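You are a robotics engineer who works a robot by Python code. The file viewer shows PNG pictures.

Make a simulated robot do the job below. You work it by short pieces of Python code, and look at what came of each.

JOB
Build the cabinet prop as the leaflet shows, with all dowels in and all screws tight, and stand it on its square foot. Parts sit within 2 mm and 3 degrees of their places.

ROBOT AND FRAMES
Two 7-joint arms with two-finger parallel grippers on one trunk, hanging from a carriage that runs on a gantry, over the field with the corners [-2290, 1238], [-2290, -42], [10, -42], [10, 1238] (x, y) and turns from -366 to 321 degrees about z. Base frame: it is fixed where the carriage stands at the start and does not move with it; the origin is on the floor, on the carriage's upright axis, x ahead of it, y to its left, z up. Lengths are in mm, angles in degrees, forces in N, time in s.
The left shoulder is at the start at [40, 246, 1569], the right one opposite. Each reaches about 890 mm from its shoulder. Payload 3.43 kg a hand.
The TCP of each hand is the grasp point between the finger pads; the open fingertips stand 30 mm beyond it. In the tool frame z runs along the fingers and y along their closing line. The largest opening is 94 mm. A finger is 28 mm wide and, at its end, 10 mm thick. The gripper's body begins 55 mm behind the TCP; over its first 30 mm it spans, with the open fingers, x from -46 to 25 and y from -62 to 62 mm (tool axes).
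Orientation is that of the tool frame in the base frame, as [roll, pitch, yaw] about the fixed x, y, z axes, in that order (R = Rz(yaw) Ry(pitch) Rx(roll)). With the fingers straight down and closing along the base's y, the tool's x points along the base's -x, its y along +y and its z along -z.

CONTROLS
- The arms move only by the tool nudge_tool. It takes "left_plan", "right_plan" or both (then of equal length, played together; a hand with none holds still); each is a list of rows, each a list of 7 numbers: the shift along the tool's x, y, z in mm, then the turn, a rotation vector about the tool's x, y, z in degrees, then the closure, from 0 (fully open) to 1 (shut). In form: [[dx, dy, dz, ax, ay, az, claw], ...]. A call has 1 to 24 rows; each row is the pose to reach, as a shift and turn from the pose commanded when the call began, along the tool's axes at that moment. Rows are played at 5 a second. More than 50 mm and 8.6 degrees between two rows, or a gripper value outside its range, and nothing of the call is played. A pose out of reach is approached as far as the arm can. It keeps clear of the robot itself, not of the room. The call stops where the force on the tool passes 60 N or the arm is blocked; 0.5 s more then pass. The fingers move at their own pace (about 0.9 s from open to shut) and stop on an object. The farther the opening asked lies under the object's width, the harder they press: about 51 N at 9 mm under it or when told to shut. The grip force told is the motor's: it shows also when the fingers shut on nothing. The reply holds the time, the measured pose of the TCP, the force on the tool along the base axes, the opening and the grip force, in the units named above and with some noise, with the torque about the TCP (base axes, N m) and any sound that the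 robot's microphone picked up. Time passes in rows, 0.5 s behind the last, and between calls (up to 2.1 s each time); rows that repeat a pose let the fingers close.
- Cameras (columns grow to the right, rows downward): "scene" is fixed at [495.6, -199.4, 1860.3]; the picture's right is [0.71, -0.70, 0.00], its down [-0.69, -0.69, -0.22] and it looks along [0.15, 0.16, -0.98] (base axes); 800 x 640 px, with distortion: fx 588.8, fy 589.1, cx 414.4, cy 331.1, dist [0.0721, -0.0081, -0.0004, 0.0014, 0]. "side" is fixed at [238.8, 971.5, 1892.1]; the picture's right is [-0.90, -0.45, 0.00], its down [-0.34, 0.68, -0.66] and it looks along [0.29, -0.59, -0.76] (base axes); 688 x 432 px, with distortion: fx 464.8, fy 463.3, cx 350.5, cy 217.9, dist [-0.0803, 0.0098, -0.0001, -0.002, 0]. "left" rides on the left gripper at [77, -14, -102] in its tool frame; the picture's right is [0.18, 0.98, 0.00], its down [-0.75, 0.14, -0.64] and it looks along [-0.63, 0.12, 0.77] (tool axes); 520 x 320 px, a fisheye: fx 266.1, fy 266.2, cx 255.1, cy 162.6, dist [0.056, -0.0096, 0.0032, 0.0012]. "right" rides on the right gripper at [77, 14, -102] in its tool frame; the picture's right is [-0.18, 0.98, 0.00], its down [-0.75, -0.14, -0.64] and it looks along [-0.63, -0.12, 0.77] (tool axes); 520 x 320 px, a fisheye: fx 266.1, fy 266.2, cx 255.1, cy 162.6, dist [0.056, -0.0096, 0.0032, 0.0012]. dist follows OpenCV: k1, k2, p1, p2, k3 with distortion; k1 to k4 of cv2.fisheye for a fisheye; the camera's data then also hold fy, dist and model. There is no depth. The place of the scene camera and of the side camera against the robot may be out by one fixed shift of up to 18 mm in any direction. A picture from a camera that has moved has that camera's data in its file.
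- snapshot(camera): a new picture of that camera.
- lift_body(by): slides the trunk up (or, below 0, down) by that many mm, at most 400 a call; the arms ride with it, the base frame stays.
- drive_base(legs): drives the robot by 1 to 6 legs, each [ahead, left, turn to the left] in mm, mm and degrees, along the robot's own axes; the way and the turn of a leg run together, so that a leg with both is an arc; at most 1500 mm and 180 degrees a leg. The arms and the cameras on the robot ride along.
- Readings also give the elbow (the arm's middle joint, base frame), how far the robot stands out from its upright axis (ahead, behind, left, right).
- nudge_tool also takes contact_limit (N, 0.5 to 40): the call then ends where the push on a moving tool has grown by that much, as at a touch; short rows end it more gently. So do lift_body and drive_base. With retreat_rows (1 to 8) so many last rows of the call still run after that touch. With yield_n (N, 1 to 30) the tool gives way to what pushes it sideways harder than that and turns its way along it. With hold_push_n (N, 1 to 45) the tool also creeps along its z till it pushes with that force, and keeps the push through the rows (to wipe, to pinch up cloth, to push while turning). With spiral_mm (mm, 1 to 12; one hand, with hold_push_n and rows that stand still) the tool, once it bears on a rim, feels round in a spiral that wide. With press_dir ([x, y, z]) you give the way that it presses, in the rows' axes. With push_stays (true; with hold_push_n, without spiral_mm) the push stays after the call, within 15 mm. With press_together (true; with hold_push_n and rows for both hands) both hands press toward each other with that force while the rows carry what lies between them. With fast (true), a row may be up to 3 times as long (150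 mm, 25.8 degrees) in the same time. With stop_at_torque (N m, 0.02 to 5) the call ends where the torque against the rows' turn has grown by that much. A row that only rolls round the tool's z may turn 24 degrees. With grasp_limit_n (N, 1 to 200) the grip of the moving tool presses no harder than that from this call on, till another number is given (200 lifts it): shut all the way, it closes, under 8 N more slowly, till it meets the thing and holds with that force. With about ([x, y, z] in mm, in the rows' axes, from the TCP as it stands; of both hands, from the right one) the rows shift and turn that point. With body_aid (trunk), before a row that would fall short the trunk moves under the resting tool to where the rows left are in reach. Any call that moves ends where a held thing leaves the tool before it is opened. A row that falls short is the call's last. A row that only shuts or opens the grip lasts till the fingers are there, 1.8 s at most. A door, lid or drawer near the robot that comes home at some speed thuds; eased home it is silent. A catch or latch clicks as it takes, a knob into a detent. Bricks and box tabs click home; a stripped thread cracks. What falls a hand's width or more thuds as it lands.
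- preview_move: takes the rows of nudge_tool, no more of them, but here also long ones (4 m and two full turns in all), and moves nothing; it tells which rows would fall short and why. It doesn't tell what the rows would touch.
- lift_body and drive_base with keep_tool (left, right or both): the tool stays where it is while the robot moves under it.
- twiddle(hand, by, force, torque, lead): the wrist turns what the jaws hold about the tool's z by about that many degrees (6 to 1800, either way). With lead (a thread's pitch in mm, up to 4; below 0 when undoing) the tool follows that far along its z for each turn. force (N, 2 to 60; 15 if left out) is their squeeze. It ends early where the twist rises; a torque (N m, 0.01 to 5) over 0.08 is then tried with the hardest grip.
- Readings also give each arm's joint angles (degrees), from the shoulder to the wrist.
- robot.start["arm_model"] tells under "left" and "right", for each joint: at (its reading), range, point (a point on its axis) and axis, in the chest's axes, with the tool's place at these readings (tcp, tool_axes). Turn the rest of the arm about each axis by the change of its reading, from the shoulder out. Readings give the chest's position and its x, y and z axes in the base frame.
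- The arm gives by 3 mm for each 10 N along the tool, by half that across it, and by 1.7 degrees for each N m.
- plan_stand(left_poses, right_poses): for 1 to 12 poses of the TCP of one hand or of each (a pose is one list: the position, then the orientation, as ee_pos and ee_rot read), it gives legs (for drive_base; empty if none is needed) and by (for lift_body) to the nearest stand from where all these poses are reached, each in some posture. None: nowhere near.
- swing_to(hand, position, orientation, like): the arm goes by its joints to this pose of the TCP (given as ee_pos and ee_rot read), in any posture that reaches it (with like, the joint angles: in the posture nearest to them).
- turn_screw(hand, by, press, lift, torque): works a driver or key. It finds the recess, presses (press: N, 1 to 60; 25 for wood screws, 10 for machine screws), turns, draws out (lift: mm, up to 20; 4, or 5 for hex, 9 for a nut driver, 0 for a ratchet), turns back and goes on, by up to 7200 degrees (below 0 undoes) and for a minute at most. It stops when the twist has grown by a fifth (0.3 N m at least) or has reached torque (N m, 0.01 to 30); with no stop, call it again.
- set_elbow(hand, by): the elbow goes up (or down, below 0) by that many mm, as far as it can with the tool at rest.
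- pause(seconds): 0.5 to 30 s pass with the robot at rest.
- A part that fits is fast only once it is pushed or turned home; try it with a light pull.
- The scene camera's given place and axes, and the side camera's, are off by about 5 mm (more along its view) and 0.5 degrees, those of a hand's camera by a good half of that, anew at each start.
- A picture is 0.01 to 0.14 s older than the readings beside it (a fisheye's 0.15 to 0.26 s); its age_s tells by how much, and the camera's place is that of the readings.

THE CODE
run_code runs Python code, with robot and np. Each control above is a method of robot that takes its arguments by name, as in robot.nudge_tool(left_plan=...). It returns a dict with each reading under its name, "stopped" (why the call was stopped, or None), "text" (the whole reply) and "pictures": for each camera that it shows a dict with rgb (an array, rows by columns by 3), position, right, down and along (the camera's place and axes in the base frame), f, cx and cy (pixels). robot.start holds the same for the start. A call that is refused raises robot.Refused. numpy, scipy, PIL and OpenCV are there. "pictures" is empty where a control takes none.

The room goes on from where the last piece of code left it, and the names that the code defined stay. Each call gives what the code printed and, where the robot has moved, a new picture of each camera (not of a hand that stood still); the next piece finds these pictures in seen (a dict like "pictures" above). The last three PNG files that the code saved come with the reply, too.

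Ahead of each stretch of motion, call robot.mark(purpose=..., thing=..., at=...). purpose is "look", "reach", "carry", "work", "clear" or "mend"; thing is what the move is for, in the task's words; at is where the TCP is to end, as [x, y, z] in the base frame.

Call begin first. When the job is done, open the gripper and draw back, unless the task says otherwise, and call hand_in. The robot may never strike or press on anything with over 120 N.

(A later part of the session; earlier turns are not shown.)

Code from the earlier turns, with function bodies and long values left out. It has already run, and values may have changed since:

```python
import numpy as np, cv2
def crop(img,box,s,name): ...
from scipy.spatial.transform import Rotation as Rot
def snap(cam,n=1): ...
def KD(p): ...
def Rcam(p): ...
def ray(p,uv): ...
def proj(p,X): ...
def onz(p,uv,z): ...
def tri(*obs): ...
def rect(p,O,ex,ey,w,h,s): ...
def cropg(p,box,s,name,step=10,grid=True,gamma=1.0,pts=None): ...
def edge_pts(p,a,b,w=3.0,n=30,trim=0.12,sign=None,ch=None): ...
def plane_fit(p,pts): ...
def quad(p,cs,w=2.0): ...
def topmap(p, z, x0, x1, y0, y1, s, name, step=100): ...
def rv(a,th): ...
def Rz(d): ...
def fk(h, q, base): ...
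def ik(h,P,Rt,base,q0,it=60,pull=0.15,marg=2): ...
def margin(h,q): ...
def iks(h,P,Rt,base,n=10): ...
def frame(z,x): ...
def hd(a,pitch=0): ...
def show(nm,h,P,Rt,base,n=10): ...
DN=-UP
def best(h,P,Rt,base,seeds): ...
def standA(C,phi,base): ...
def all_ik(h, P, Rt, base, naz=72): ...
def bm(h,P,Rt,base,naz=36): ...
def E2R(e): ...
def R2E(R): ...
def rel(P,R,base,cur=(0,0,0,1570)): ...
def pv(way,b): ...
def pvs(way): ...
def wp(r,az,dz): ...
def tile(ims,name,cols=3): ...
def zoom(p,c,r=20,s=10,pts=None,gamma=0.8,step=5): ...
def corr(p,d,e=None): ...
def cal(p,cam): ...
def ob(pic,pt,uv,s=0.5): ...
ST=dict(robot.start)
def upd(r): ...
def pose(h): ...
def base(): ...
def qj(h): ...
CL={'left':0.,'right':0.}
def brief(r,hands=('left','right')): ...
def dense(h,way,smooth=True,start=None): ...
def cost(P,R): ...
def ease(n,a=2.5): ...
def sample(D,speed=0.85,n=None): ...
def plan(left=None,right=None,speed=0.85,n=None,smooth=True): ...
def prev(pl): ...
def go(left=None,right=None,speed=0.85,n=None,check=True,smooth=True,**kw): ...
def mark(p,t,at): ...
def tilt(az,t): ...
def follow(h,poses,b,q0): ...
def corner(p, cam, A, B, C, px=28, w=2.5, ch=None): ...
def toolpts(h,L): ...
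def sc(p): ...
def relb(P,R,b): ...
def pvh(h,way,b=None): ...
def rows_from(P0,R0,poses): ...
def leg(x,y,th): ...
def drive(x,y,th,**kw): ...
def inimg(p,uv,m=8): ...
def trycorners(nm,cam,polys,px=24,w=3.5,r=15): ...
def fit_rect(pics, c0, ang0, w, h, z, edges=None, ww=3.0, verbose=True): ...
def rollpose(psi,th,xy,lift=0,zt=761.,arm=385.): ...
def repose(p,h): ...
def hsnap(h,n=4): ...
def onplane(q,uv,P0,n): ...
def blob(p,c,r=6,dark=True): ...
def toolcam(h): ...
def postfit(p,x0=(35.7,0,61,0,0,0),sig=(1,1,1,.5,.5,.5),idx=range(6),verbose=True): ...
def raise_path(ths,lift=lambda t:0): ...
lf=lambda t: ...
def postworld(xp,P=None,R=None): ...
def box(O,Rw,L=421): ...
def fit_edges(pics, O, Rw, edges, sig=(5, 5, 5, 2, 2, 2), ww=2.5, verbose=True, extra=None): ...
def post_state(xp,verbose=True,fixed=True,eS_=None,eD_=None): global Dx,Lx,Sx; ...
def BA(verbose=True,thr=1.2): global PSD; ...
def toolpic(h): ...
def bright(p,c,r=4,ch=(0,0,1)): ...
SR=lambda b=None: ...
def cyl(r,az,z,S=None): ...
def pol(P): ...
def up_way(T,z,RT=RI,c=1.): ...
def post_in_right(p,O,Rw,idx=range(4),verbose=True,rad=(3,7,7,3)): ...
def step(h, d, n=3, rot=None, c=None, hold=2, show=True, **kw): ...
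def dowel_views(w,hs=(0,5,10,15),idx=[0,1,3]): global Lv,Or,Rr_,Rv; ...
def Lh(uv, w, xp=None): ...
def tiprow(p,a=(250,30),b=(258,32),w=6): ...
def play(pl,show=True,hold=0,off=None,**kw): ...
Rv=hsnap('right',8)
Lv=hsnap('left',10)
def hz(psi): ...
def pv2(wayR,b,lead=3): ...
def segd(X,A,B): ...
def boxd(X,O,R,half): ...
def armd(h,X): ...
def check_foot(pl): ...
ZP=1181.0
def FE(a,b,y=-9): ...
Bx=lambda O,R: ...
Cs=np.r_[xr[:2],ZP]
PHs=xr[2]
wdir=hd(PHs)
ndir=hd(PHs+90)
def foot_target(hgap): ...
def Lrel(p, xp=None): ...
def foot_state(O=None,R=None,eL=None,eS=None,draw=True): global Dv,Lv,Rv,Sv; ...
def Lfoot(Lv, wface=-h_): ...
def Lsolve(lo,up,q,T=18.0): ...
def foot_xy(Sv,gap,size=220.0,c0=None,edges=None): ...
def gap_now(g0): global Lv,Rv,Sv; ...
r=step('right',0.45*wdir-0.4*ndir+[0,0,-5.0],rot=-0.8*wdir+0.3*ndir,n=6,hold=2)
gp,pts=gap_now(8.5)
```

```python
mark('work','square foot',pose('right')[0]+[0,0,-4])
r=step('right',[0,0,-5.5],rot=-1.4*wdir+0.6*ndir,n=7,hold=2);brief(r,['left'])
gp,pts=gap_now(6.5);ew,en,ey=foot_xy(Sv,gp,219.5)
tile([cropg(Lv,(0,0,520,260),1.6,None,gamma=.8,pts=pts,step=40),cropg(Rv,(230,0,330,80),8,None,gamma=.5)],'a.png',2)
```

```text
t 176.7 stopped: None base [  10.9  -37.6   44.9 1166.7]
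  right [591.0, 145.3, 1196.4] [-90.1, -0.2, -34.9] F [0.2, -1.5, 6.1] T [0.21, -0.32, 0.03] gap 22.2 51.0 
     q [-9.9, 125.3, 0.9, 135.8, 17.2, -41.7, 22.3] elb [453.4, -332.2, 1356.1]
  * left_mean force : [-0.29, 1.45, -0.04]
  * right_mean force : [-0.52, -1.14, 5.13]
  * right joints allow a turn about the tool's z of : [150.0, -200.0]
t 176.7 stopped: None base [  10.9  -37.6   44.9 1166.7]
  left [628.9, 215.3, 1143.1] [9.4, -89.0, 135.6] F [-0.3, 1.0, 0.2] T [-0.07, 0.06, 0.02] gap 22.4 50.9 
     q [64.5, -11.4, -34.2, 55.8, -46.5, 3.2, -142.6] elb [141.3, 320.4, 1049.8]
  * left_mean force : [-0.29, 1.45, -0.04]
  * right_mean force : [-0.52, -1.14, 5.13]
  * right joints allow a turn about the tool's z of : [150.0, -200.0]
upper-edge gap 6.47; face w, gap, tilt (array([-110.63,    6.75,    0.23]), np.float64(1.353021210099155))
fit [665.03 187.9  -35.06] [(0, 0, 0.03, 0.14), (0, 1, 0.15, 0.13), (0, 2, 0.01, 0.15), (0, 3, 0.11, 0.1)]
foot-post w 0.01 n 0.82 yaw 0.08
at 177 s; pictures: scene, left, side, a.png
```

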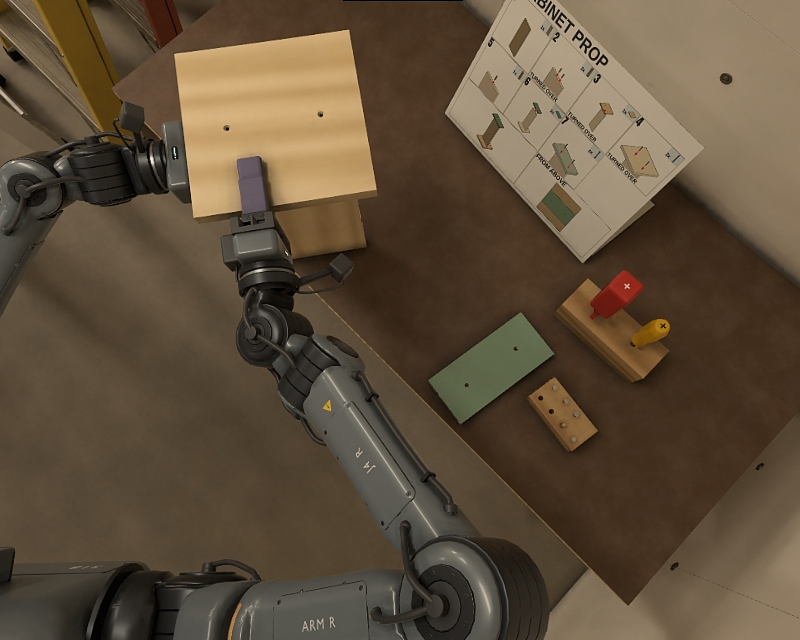

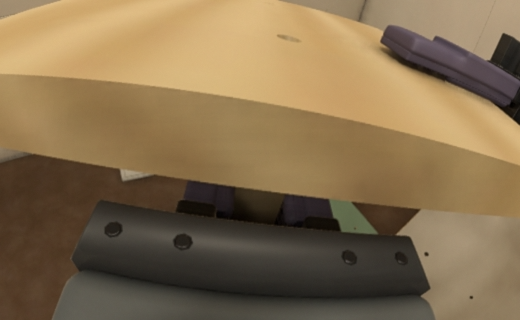

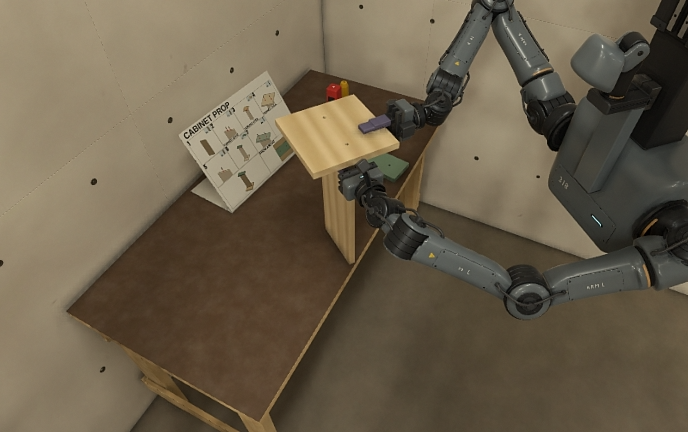

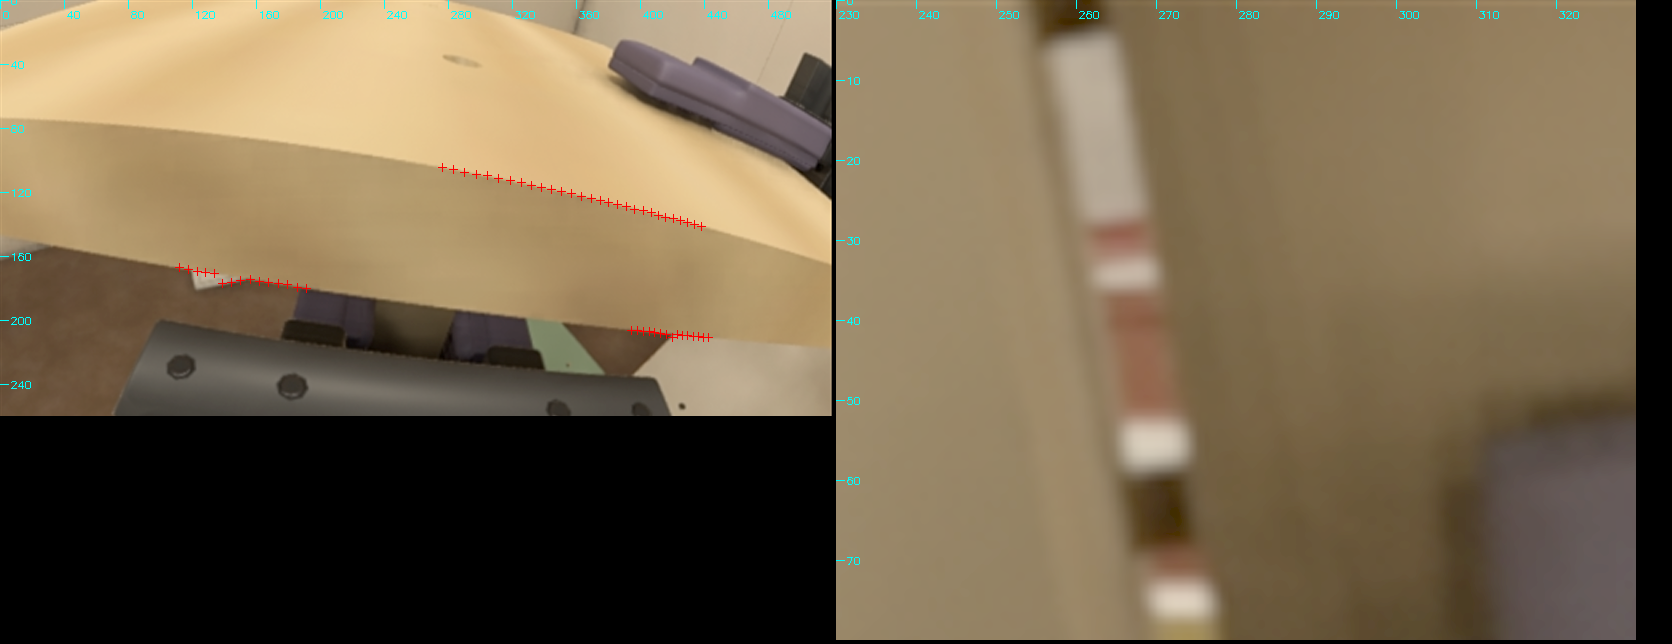

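```python
import inspect
g,pts=gap_now(6.5)
Dv=snap('side',6)
from PIL import Image
Image.fromarray(Sv['rgb']).save('a.png');Image.fromarray(Dv['rgb']).save('b.png')
Image.fromarray(np.vstack([Lv['rgb'],Rv['rgb']])).resize((1040,1280)).save('c.png')
brief(ST)
```

```text
upper-edge gap 6.47; face w, gap, tilt (array([-110.63,    6.75,    0.24]), np.float64(1.3541778742754165))
t 176.7 stopped: None base [  10.9  -37.6   44.9 1166.7]
  left [628.9, 215.3, 1143.1] [9.4, -89.0, 135.6] F [-0.3, 1.0, 0.2] T [-0.07, 0.06, 0.02] gap 22.4 50.9 
     q [64.5, -11.4, -34.2, 55.8, -46.5, 3.2, -142.6] elb [141.3, 320.4, 1049.8]
  right [591.0, 145.3, 1196.4] [-90.1, -0.2, -34.9] F [0.2, -1.5, 6.1] T [0.21, -0.32, 0.03] gap 22.2 51.0 
     q [-9.9, 125.3, 0.9, 135.8, 17.2, -41.7, 22.3] elb [453.4, -332.2, 1356.1]
  * left joints allow a turn about the tool's z of : [70.0, -300.0]
  * left_mean force : [-0.29, 1.45, -0.04]
  * right_mean force : [-0.52, -1.14, 5.13]
  * stopped in row 8 (left hand) : the force on the tool changed by as much as was asked; the commanded pose now lies on the row's line, as far along as the tool got
  * right joints allow a turn about the tool's z of : [150.0, -200.0]
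  * the right tool went since the first touch : [-0.8, -0.2, -10.9]
  * stopped in row 7 (right hand) : the force on the tool changed by as much as was asked; the commanded pose now lies on the row's line, as far along as the tool got
  * stopped in row 6 (right hand) : it sank and bears again, or is held from two sides; the commanded pose is now the measured one
at 177 s; pictures: a.png, b.png, c.png
```

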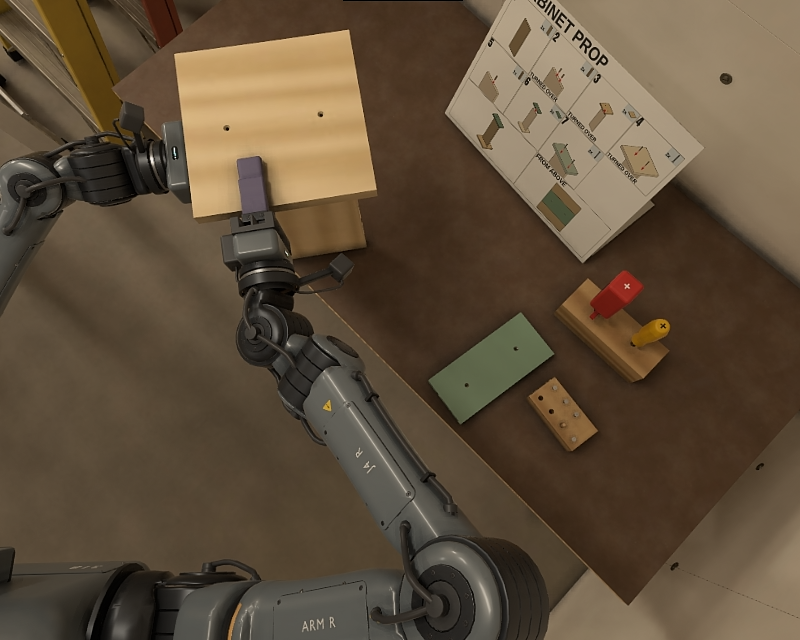

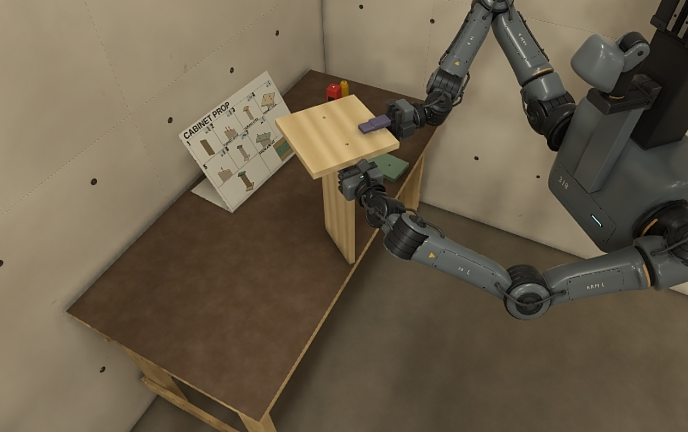

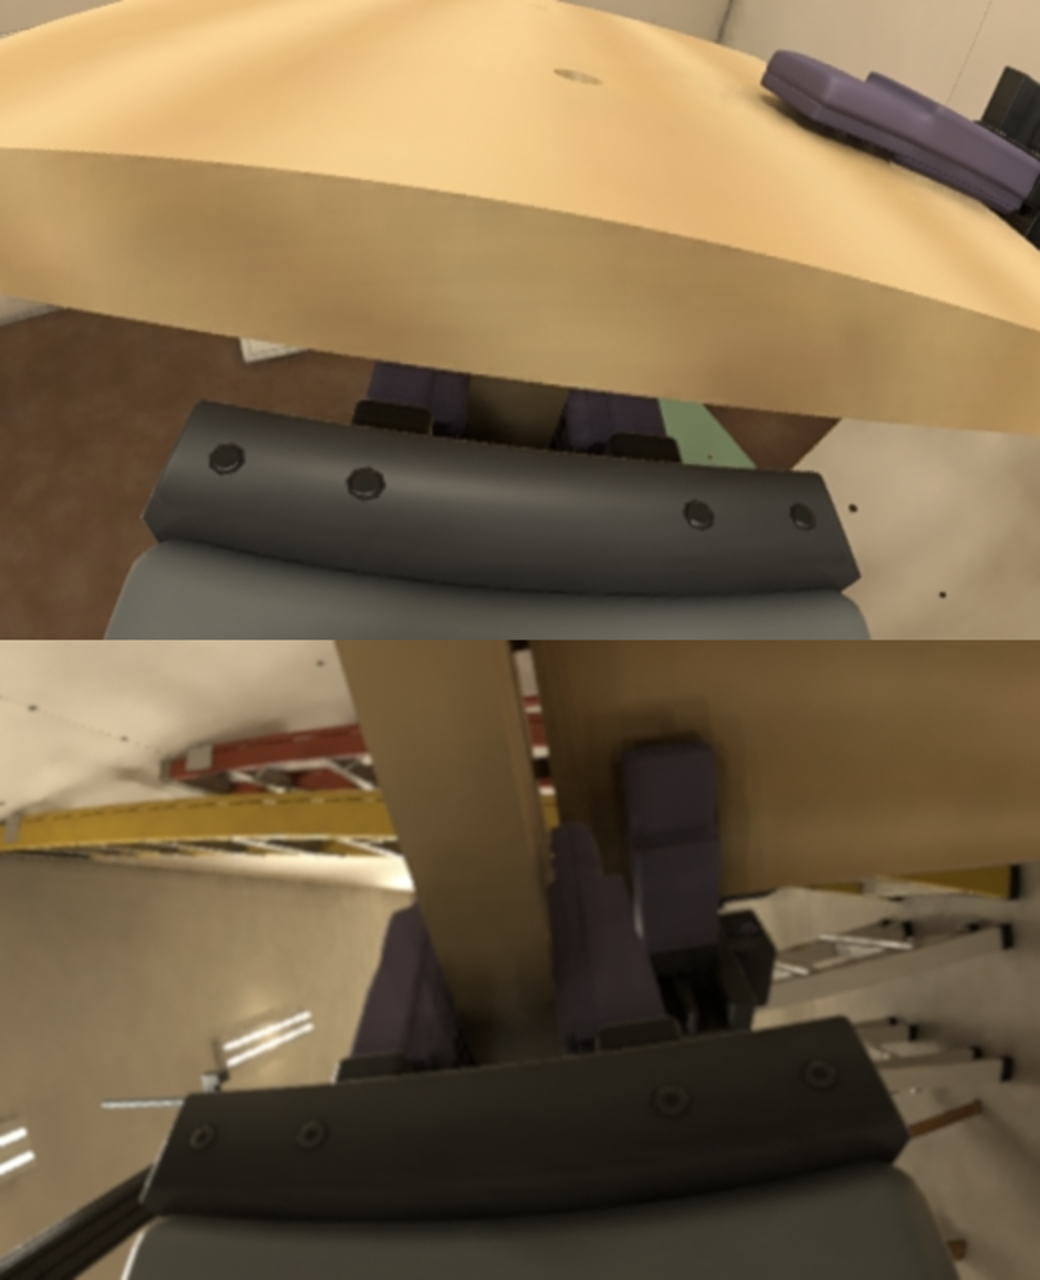

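```python
mark('work','square foot',[591,145,1193])
r=step('right',[0,0,-7],n=5,rot=-1.0*wdir+0.45*ndir,hold=3)
print(r['text'])
g,pts=gap_now(5.0)
Image.fromarray(np.vstack([Lv['rgb'],Rv['rgb']])).resize((1040,1280)).save('c.png')
```

```text
t 178.4 stopped: None base [  10.9  -37.6   44.9 1166.7]
  right [591.8, 144.9, 1193.1] [-90.1, 0.0, -34.9] F [-0.5, -1.5, 14.6] T [0.4, -0.7, 0.05] gap 22.2 51.1 
     q [-10.5, 124.7, 1.0, 135.9, 17.9, -41.9, 21.4] elb [454.7, -335.9, 1352.2]
  * left_mean force : [-2.23, 1.41, 0.17]
  * right_mean force : [-0.06, -2.08, 15.08]
  * right joints allow a turn about the tool's z of : [150.0, -200.0]
time_s: 178.4
left_ee_pos: [629.0, 215.4, 1143.1]
left_ee_rot: [10.4, -89.0, 134.5]
left_contact_force: [-1.4, 1.7, -0.3]
left_mean force: [-2.23, 1.41, 0.17]
left_ft_torque: [-0.08, 0.09, 0.0]
left_finger_gap: 22.4
left_grip_force: 51.3
left_joint angles: [64.4, -11.4, -34.2, 55.9, -46.6, 3.2, -142.5]
left_elbow: [139.4, 322.6, 1046.3]
right_ee_pos: [591.8, 144.9, 1193.1]
right_ee_rot: [-90.1, 0.0, -34.9]
right_contact_force: [-0.5, -1.5, 14.6]
right_mean force: [-0.06, -2.08, 15.08]
right_ft_torque: [0.4, -0.7, 0.05]
right_finger_gap: 22.2
right_grip_force: 51.1
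right_joint angles: [-10.5, 124.7, 1.0, 135.9, 17.9, -41.9, 21.4]
right_elbow: [454.7, -335.9, 1352.2]
right joints allow a turn about the tool's z of: [150.0, -200.0]
trunk travel left (down, up): [-322.0, 459.0]
robot x, y, heading: [10.9, -37.6, 44.9]
stands out: [654.0, 94.0, 313.0, 609.0]
chest position: [11.0, -38.0, 1166.7]
chest axes: [[0.7067, 0.7075, 0.0007], [-0.7075, 0.7067, -0.0003], [-0.0007, -0.0003, 1.0]]
upper-edge gap 4.43; face w, gap, tilt (array([-110.61,    4.8 ,    0.61]), np.float64(1.3174282320662716))
at 178 s; pictures: scene, side, c.png
```

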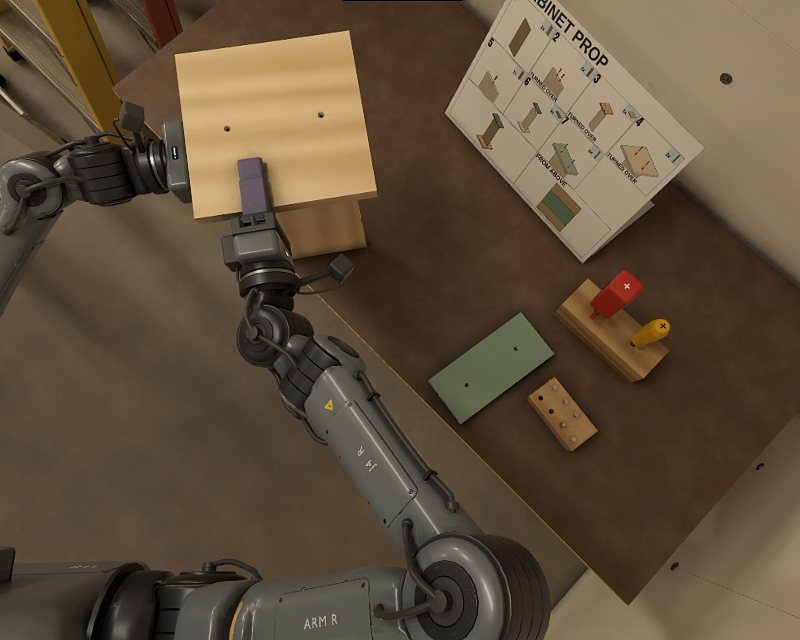

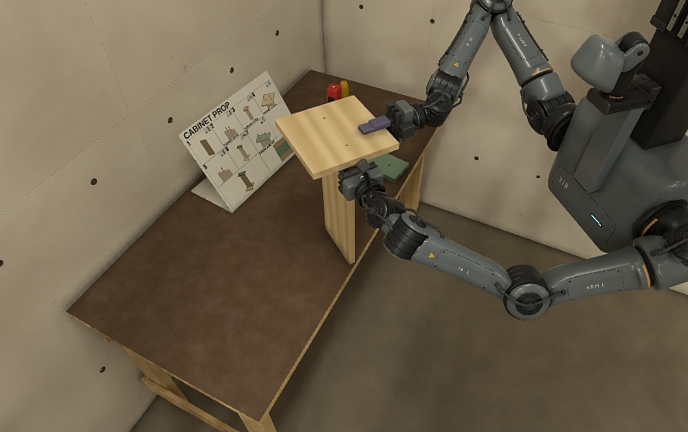

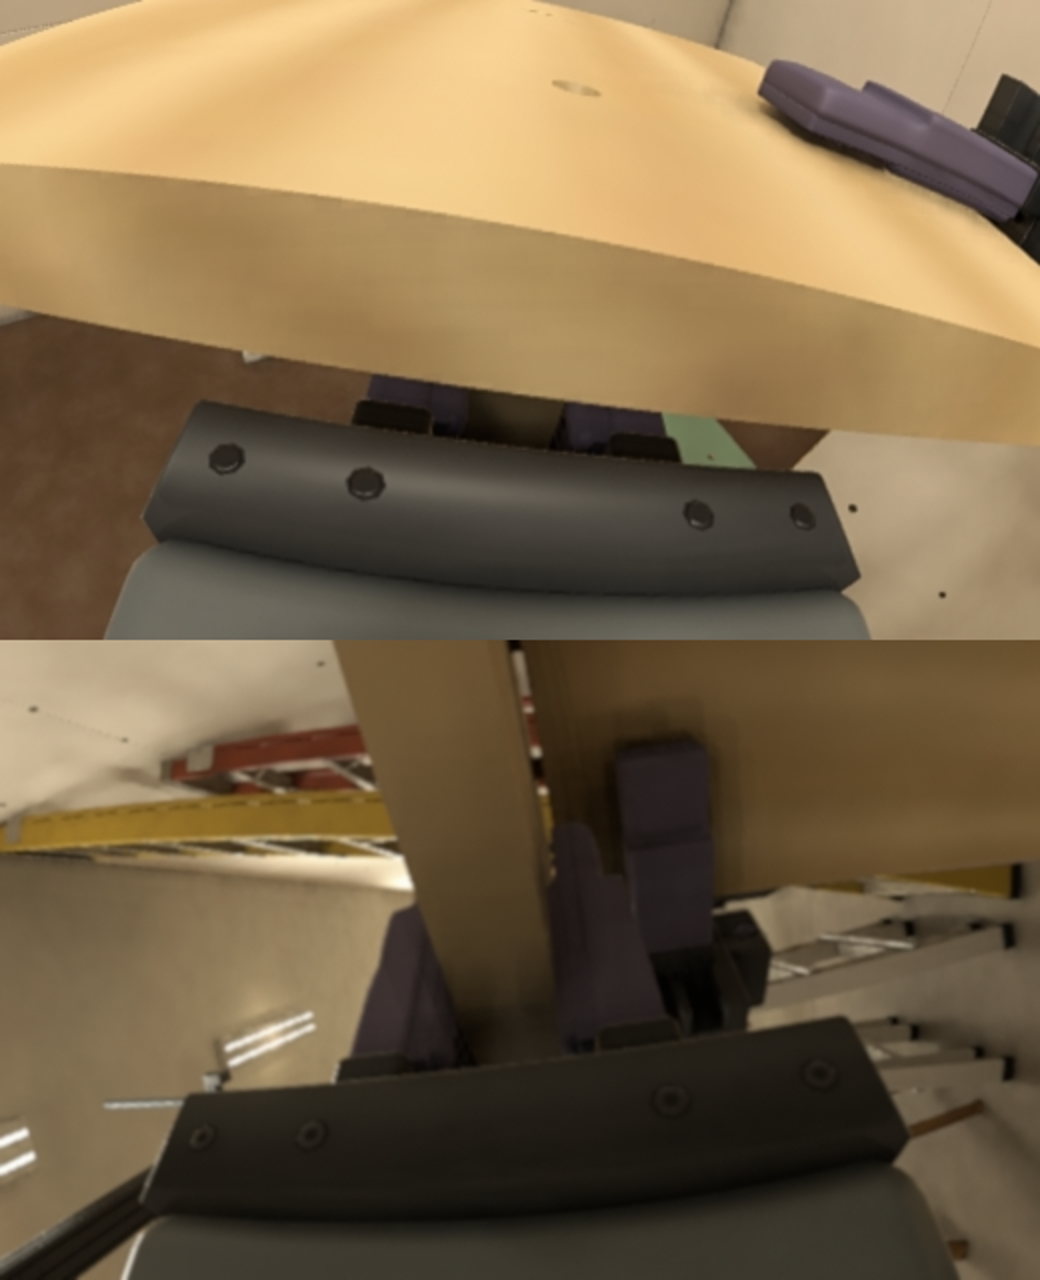

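```python
print(robot.start['arm_model']['right'] if False else [ (j['range']) for j in robot.start['arm_model']['right']['joints']] if 'joints' in robot.start['arm_model']['right'] else robot.start['arm_model']['right'])
b0=base()
def near_ik(h,P,R,b,q0,naz=72):
    s=all_ik(h,P,R,b,naz)
    if not s: return None
    return min(s,key=lambda q:np.abs(q-q0).max()+max(0,15-margin(h,q))*3)
q0=qj('right')
for psi in (25,40,55):
  for pit in (40,50,60,75):
    R=frame(hd(psi,-pit),hd(psi-90));P=np.r_[Cs[:2],1208]-30*R[:,2]
    q=near_ik('right',P,R,b0,q0)
    print(psi,pit,None if q is None else (np.round(q),round(margin('right',q))))
for xh in (0,172):
  for bb in ((10,-42,56,1170),(10,-42,50,1170)):
    for z in (950,1050,1130):
        m,q=bm('right',[918,-269,z],frame(DN,hd(xh)),bb)
        print(xh,bb,z,round(m),None if q is None else np.round(q))
```

```text
{'at': [-7.8, 0.26, 0.91, 108.01, 2.17, -100.22, -3.0], 'range': [[-66.0, 170.0], [-23.0, 147.0], [-147.0, 147.0], [2.0, 144.0], [-84.0, 84.0], [-115.0, 115.0], [-172.0, 172.0]], 'point': [[40.0, -173.2, 0.0], [40.0, -246.2, 0.0], [26.2, -246.6, -100.7], [25.0, -248.2, -339.9], [309.1, -252.4, -320.4], [385.9, -256.4, -306.6], [385.9, -256.4, -361.6]], 'axis': [[0.0, -1.0, 0.0], [-0.9908, 0.0, 0.1357], [-0.1357, -0.0046, -0.9907], [-0.0151, -0.9999, 0.0067], [0.1773, -0.0093, -0.9841], [-0.0523, -0.9986, 0.0], [0.0001, 0.0, -1.0]], 'slides': [False, False, False, False, False, False, False], 'tcp': [385.9, -256.4, -496.6], 'tool_axes': [[-1.0, 0.0, -0.0001], [0.0, 1.0, 0.0], [0.0001, 0.0, -1.0]], '_a': array([[ 0.  , -1.  ,  0.  ],
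       [-0.99,  0.  ,  0.14],
       [-0.14, -0.  , -0.99],
       [-0.02, -1.  ,  0.01],
       [ 0.18, -0.01, -0.98],
       [-0.05, -1.  ,  0.  ],
       [ 0.  ,  0.  , -1.  ]]), '_p': array([[  40. , -173.2,    0. ],
       [  40. , -246.2,    0. ],
       [  26.2, -246.6, -100.7],
       [  25. , -248.2, -339.9],
       [ 309.1, -252.4, -320.4],
       [ 385.9, -256.4, -306.6],
       [ 385.9, -256.4, -361.6]]), '_r': array([[ -66.,  170.],
       [ -23.,  147.],
       [-147.,  147.],
       [   2.,  144.],
       [ -84.,   84.],
       [-115.,  115.],
       [-172.,  172.]]), '_q': array([  -7.8 ,    0.26,    0.91,  108.01,    2.17, -100.22,   -3.  ])}
25 40 (array([-28., 146.,  47., 103., -67.,  -3.,  79.]), 1)
25 50 (array([-37., 145.,  60.,  92., -79.,   4.,  69.]), 2)
25 60 (array([ 146.,   28., -130.,   82.,  -75.,   21.,   65.]), 9)
25 75 (array([141., -13., 134.,  63.,  74.,  50., 156.]), 10)
40 40 (array([-31., 134.,  54., 105., -63.,  -3.,  60.]), 13)
40 50 (array([-34., 138.,  57.,  95., -70.,   8.,  55.]), 9)
40 60 (array([-34., 146.,  52.,  84., -72.,  22.,  50.]), 1)
40 75 (array([141., -11., 134.,  63.,  76.,  48., 141.]), 8)
55 40 (array([-23., 130.,  41., 105., -47.,   7.,  45.]), 17)
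55 50 (array([-30., 134.,  51.,  95., -60.,  16.,  41.]), 13)
55 60 (array([-32., 142.,  50.,  84., -66.,  28.,  36.]), 5)
55 75 (array([142.,  -8., 137.,  62.,  76.,  49., 127.]), 8)
0 (10, -42, 56, 1170) 950 16 [ 59.  61.  24.  23.  22. -99. 151.]
0 (10, -42, 56, 1170) 1050 17 [-49. 120. -38.  26.   6.  83.  -5.]
0 (10, -42, 56, 1170) 1130 -1 None
0 (10, -42, 50, 1170) 950 2 [ 69.  56.  17.  17.   2. -96. 170.]
0 (10, -42, 50, 1170) 1050 -1 None
0 (10, -42, 50, 1170) 1130 -1 None
172 (10, -42, 56, 1170) 950 17 [ 61.  61.  22.  21.  25. -98. -24.]
172 (10, -42, 56, 1170) 1050 12 [  87.   64.   -3.   14.   25. -103.  -24.]
172 (10, -42, 56, 1170) 1130 -1 None
172 (10, -42, 50, 1170) 950 14 [ 70.  56.  16.  16.   5. -95.  -5.]
172 (10, -42, 50, 1170) 1050 -1 None
172 (10, -42, 50, 1170) 1130 -1 None
at 178 s; pictures: none, as the robot has not moved
```

```python
P,R=pose('right');ax=np.array([0.5,-0.87,0])
RR=lambda k:Rot.from_rotvec(np.radians(ax*k)).as_matrix()@R
rows=[(P+[0,0,2.],RR(.5),1.),(P+[0,0,4.3],RR(1.1),1.),(P+[0,0,5.7],RR(1.4),1.),(P+[0,0,5.7],RR(1.4),0.55)]
d=-74*ndir+55*wdir
for k in ease(6)[0]: rows.append((P+[0,0,5.7+min(1,3*k)*3]+d*k,RR(1.4),0.55))
print(CL, prev({'right':rows}))
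mark('clear','square foot',P+d)
r=play({'right':rows})
g,pts=gap_now(4.4)
Image.fromarray(np.vstack([Lv['rgb'],Rv['rgb']])).resize((1040,1280)).save('c.png')
```

```text
{'left': 1.0, 'right': np.float64(1.0)} every row is in reach
t 181.8 stopped: None base [  10.9  -37.6   44.9 1169.1]
  right [593.0, 51.6, 1195.8] [-91.7, 0.2, -34.8] F [0.1, -0.4, 0.1] T [0.01, 0.0, -0.01] gap 42.4 0.1 
     q [20.3, 126.1, -33.5, 142.2, 22.6, -27.8, 16.8] elb [384.6, -411.5, 1352.1]
  * right joints allow a turn about the tool's z of : [150.0, -190.0]
upper-edge gap 4.49; face w, gap, tilt (array([-110.65,    4.81,    0.16]), np.float64(1.0535451382010104))
at 182 s; pictures: scene, right, left, side, c.png
```

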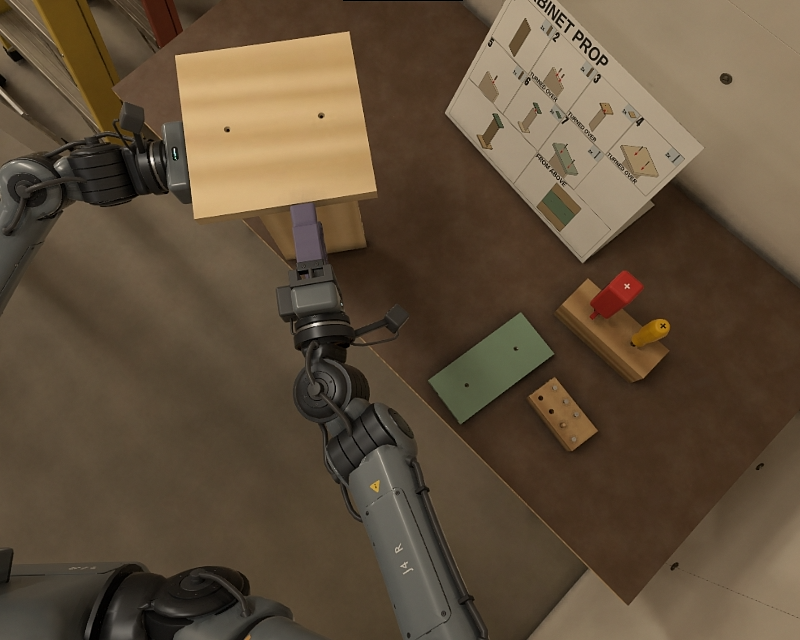

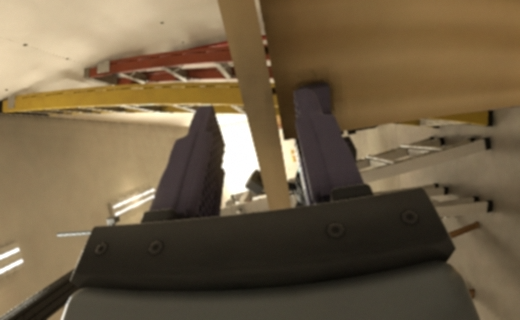

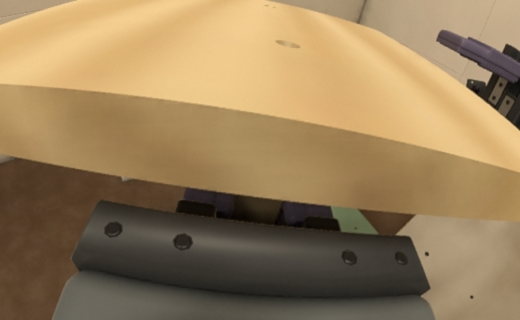

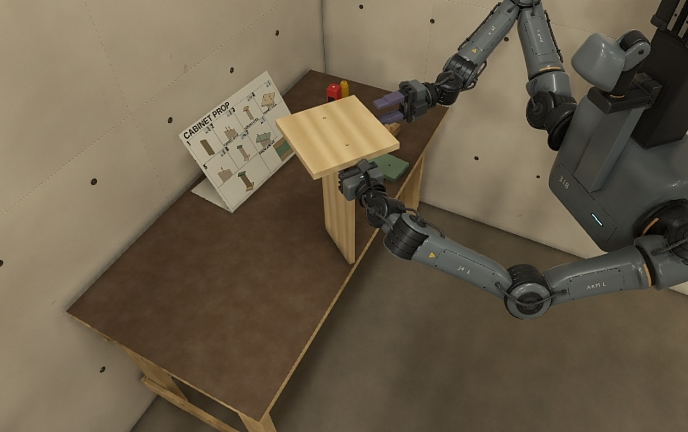

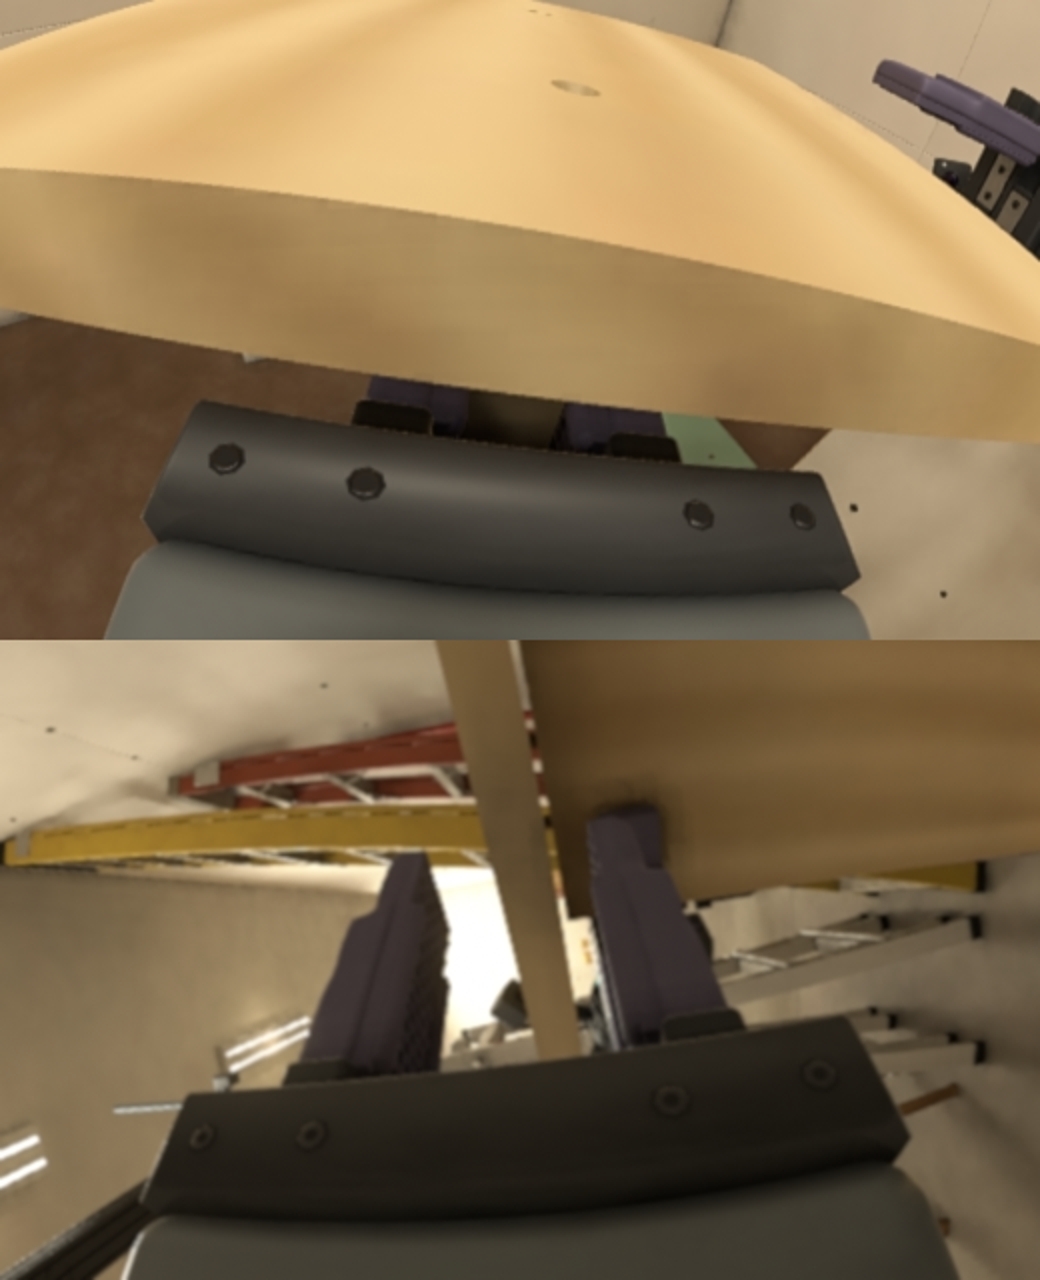

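```python
print(foot_xy(Sv,4.5,219.5,edges={0:(.05,.95),1:(.05,.95),2:(.05,.95),3:(.05,.95)}))
P,R=pose('right')
Rp=lambda pit:frame(hd(55,-pit),hd(-35))
CP=np.array([0,10,30.5]);ztop=ZP+4.5+18
Tc=np.r_[Cs[:2],ztop]+0.5*ndir-Rp(45)@CP
way=[(P+[0,0,55]+8*ndir-6*wdir,Rp(15),0.75),(Tc+[0,0,36]-45*ndir+5*wdir,Rp(35),1.),(Tc+[0,0,5],Rp(45),1.)]
pl=plan(right=way,speed=0.8)
def hand_pts(P,R,c):
    g=93.9*(1-c)/2
    pts=[[x,s*(g+t),z] for x in(-14,14) for s in(-1,1) for t,z in((0,30.5),(10,30.5),(14,0),(22,-45))]+[[x,y,-55] for x in(-46,25) for y in(-62,62)]
    return P+np.array(pts)@R.T
def footclear(X,zt):
    e=X-np.r_[Cs[:2],zt-9];d=np.abs(np.c_[e@wdir,e@ndir,e[:,2]])-[110,110,9]
    return np.where(d.max(1)>0,np.linalg.norm(np.maximum(d,0),axis=1),d.max(1)).min()
print([round(footclear(hand_pts(p,r_,0.55 if i<5 else c),ztop)) for i,(p,r_,c) in enumerate(pl['right'])]);print(prev(pl))
```

```text
fit [664.63 187.3  -35.1 ] [(0, 0, 0.05, 0.18), (0, 1, 0.12, 0.16), (0, 2, 0.1, 0.16), (0, 3, 0.17, 0.17)]
foot-post w 0.03 n 0.09 yaw 0.05
(np.float64(0.026313196759511444), np.float64(0.08920202818853049), np.float64(0.04671599512173685))
[13, 14, 16, 18, 21, 36, 17, 5]
every row is in reach
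at 182 s; pictures: scene, side
```

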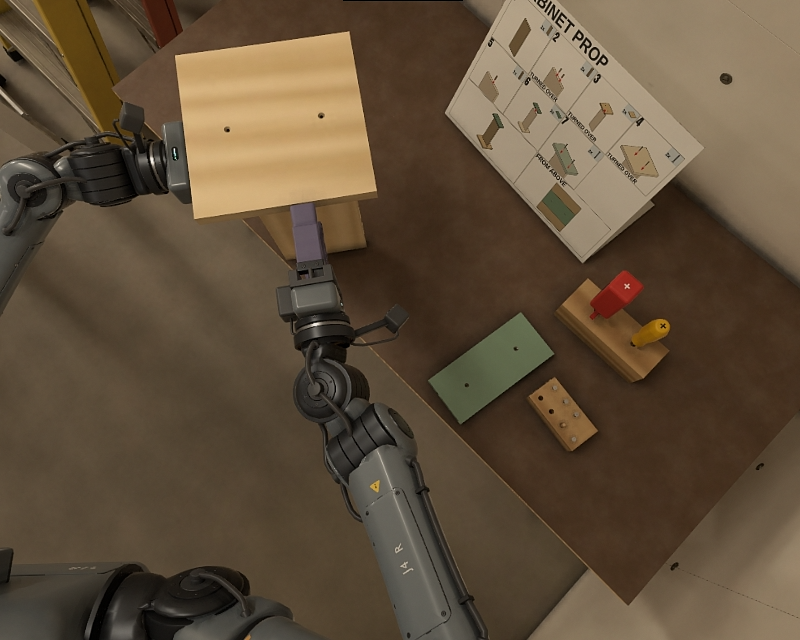

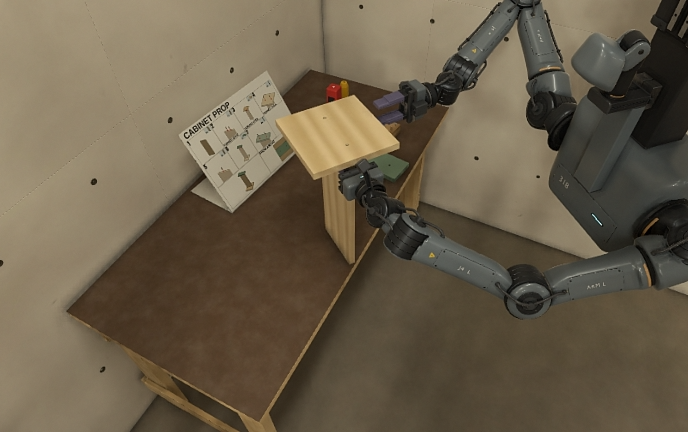

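```python
way=[(P+[0,0,58]+4*ndir-6*wdir,Rp(15),0.6),(Tc+[0,0,40]-45*ndir+5*wdir,Rp(35),1.),(Tc+[0,0,7],Rp(45),1.)]
mark('reach','square foot',Tc)
r=go(right=way,n=14,hold=1)
P,R=pose('right');X=P+R@CP-np.r_[Cs[:2],ztop];print(X@wdir,X@ndir,X[2])
g,pts=gap_now(4.4)
Image.fromarray(np.vstack([Lv['rgb'],Rv['rgb']])).resize((1040,1280)).save('c.png')
```

```text
t 185.2 stopped: None base [  10.9  -37.7   44.9 1168.6]
  right [657.6, 176.1, 1240.1] [-135.1, 0.3, -35.0] F [0.8, -0.1, 0.1] T [0.0, -0.02, -0.02] gap 0.2 35.6 
     q [-20.1, 139.2, 33.5, 99.4, -42.7, 17.1, 48.5] elb [441.6, -251.7, 1411.2]
  * right joints allow a turn about the tool's z of : [130.0, -220.0]
0.5381965715193565 1.3339483294392052 7.9373121490339145
upper-edge gap 4.53; face w, gap, tilt (array([-110.64,    4.84,    0.16]), np.float64(1.102009175240597))
at 185 s; pictures: scene, right, side, c.png
```

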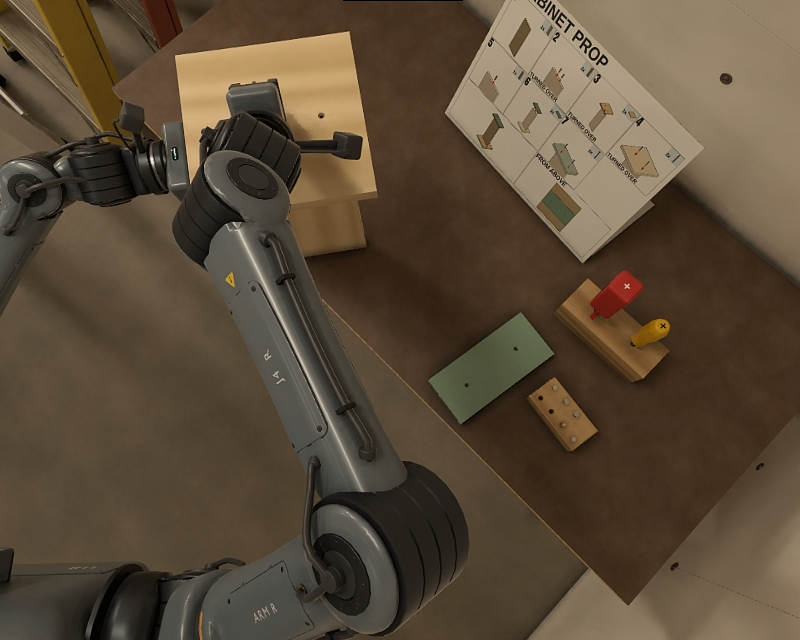

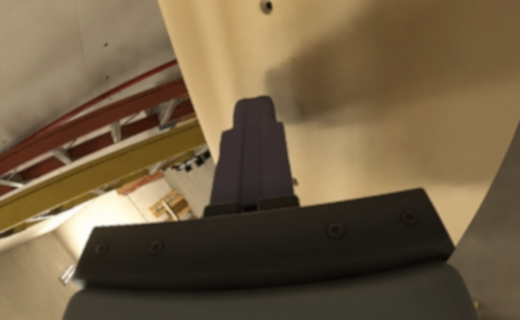

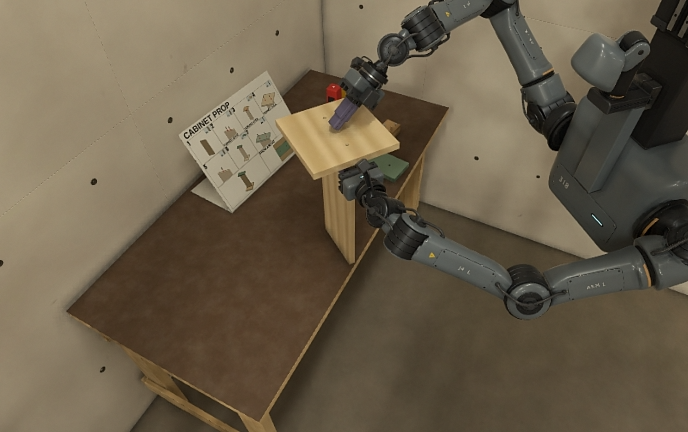

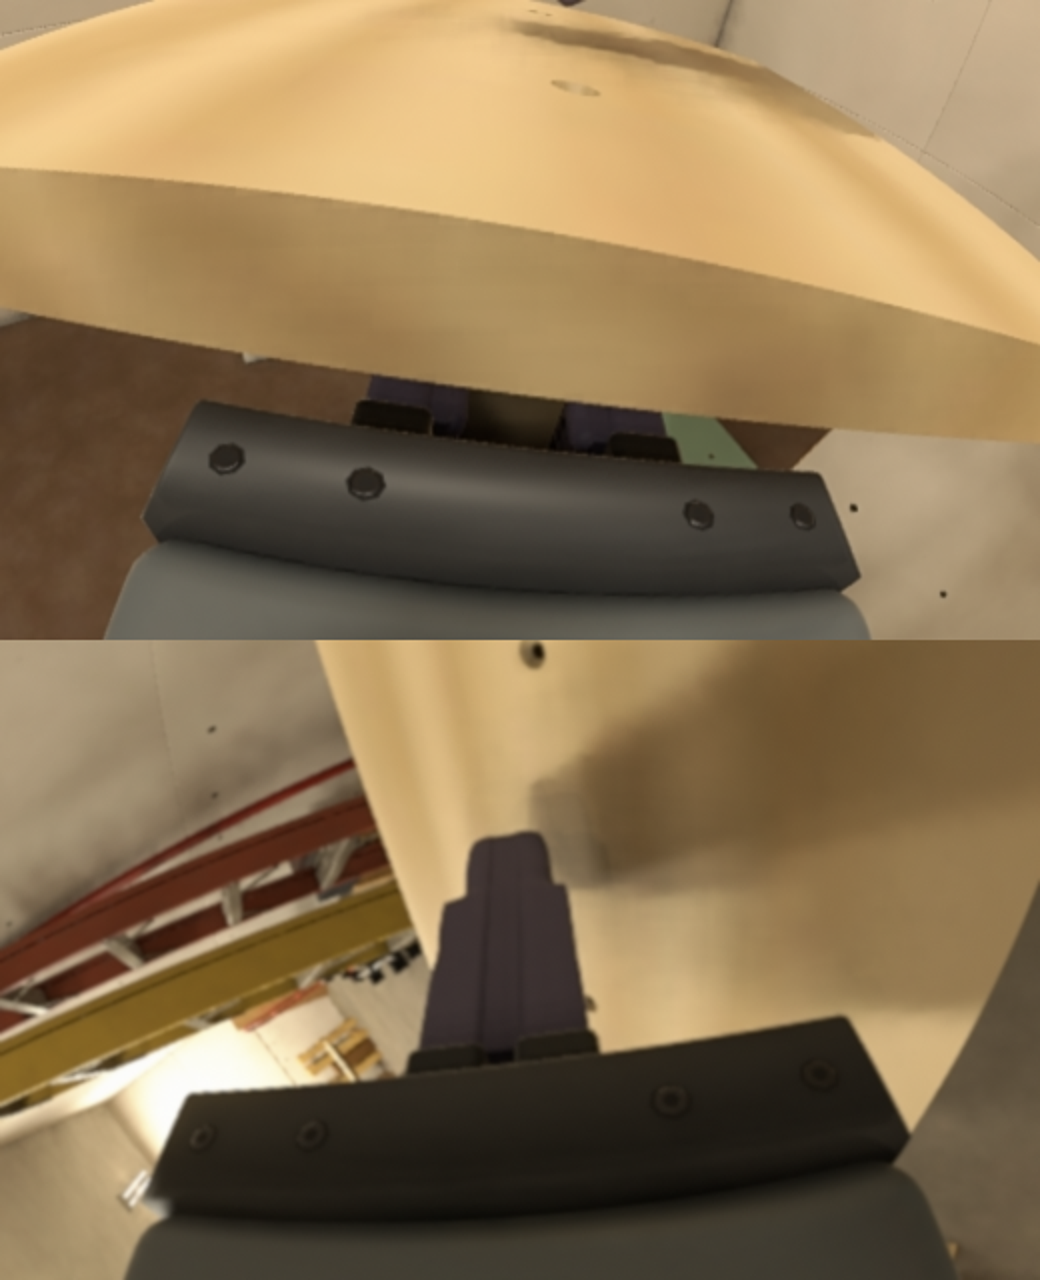

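```python
P,R=pose('right');pd=[float(x) for x in R.T@DN]
mark('work','square foot',Tc-[0,0,4.5])
r=upd(robot.nudge_tool(right_plan=[[0,0,0,0,0,0,1]]*12,hold_push_n=30,press_dir=pd));brief(r)
P,R=pose('right');X=P+R@CP-np.r_[Cs[:2],ztop];print(X@wdir,X@ndir,X[2])
g,pts=gap_now(3)
```

```text
t 187.8 stopped: None base [  10.9  -37.6   44.9 1168.3]
  left [628.7, 216.9, 1143.7] [21.7, -89.0, 123.4] F [-2.6, 2.4, -0.7] T [-0.18, 0.12, 0.01] gap 22.4 51.0 
     q [64.2, -11.3, -34.2, 55.9, -46.6, 3.3, -142.5] elb [141.4, 323.5, 1051.0]
  right [656.4, 177.5, 1226.2] [-132.8, 0.2, -35.1] F [-0.5, -1.4, 29.9] T [0.35, -0.28, -0.01] gap 0.2 35.3 
     q [-20.4, 137.1, 32.9, 102.8, -40.7, 12.3, 49.0] elb [447.5, -255.8, 1403.4]
  * left_mean force : [-1.93, 1.66, -0.02]
  * right_mean force : [-0.54, -0.53, 19.66]
  * right joints allow a turn about the tool's z of : [130.0, -220.0]
-1.1725878093037052 2.9268610567165103 -5.360087472308123
upper-edge gap 1.67; face w, gap, tilt (array([-110.73,    2.08,    0.17]), np.float64(1.21650234972275))
at 188 s; pictures: scene, right, left, side
```

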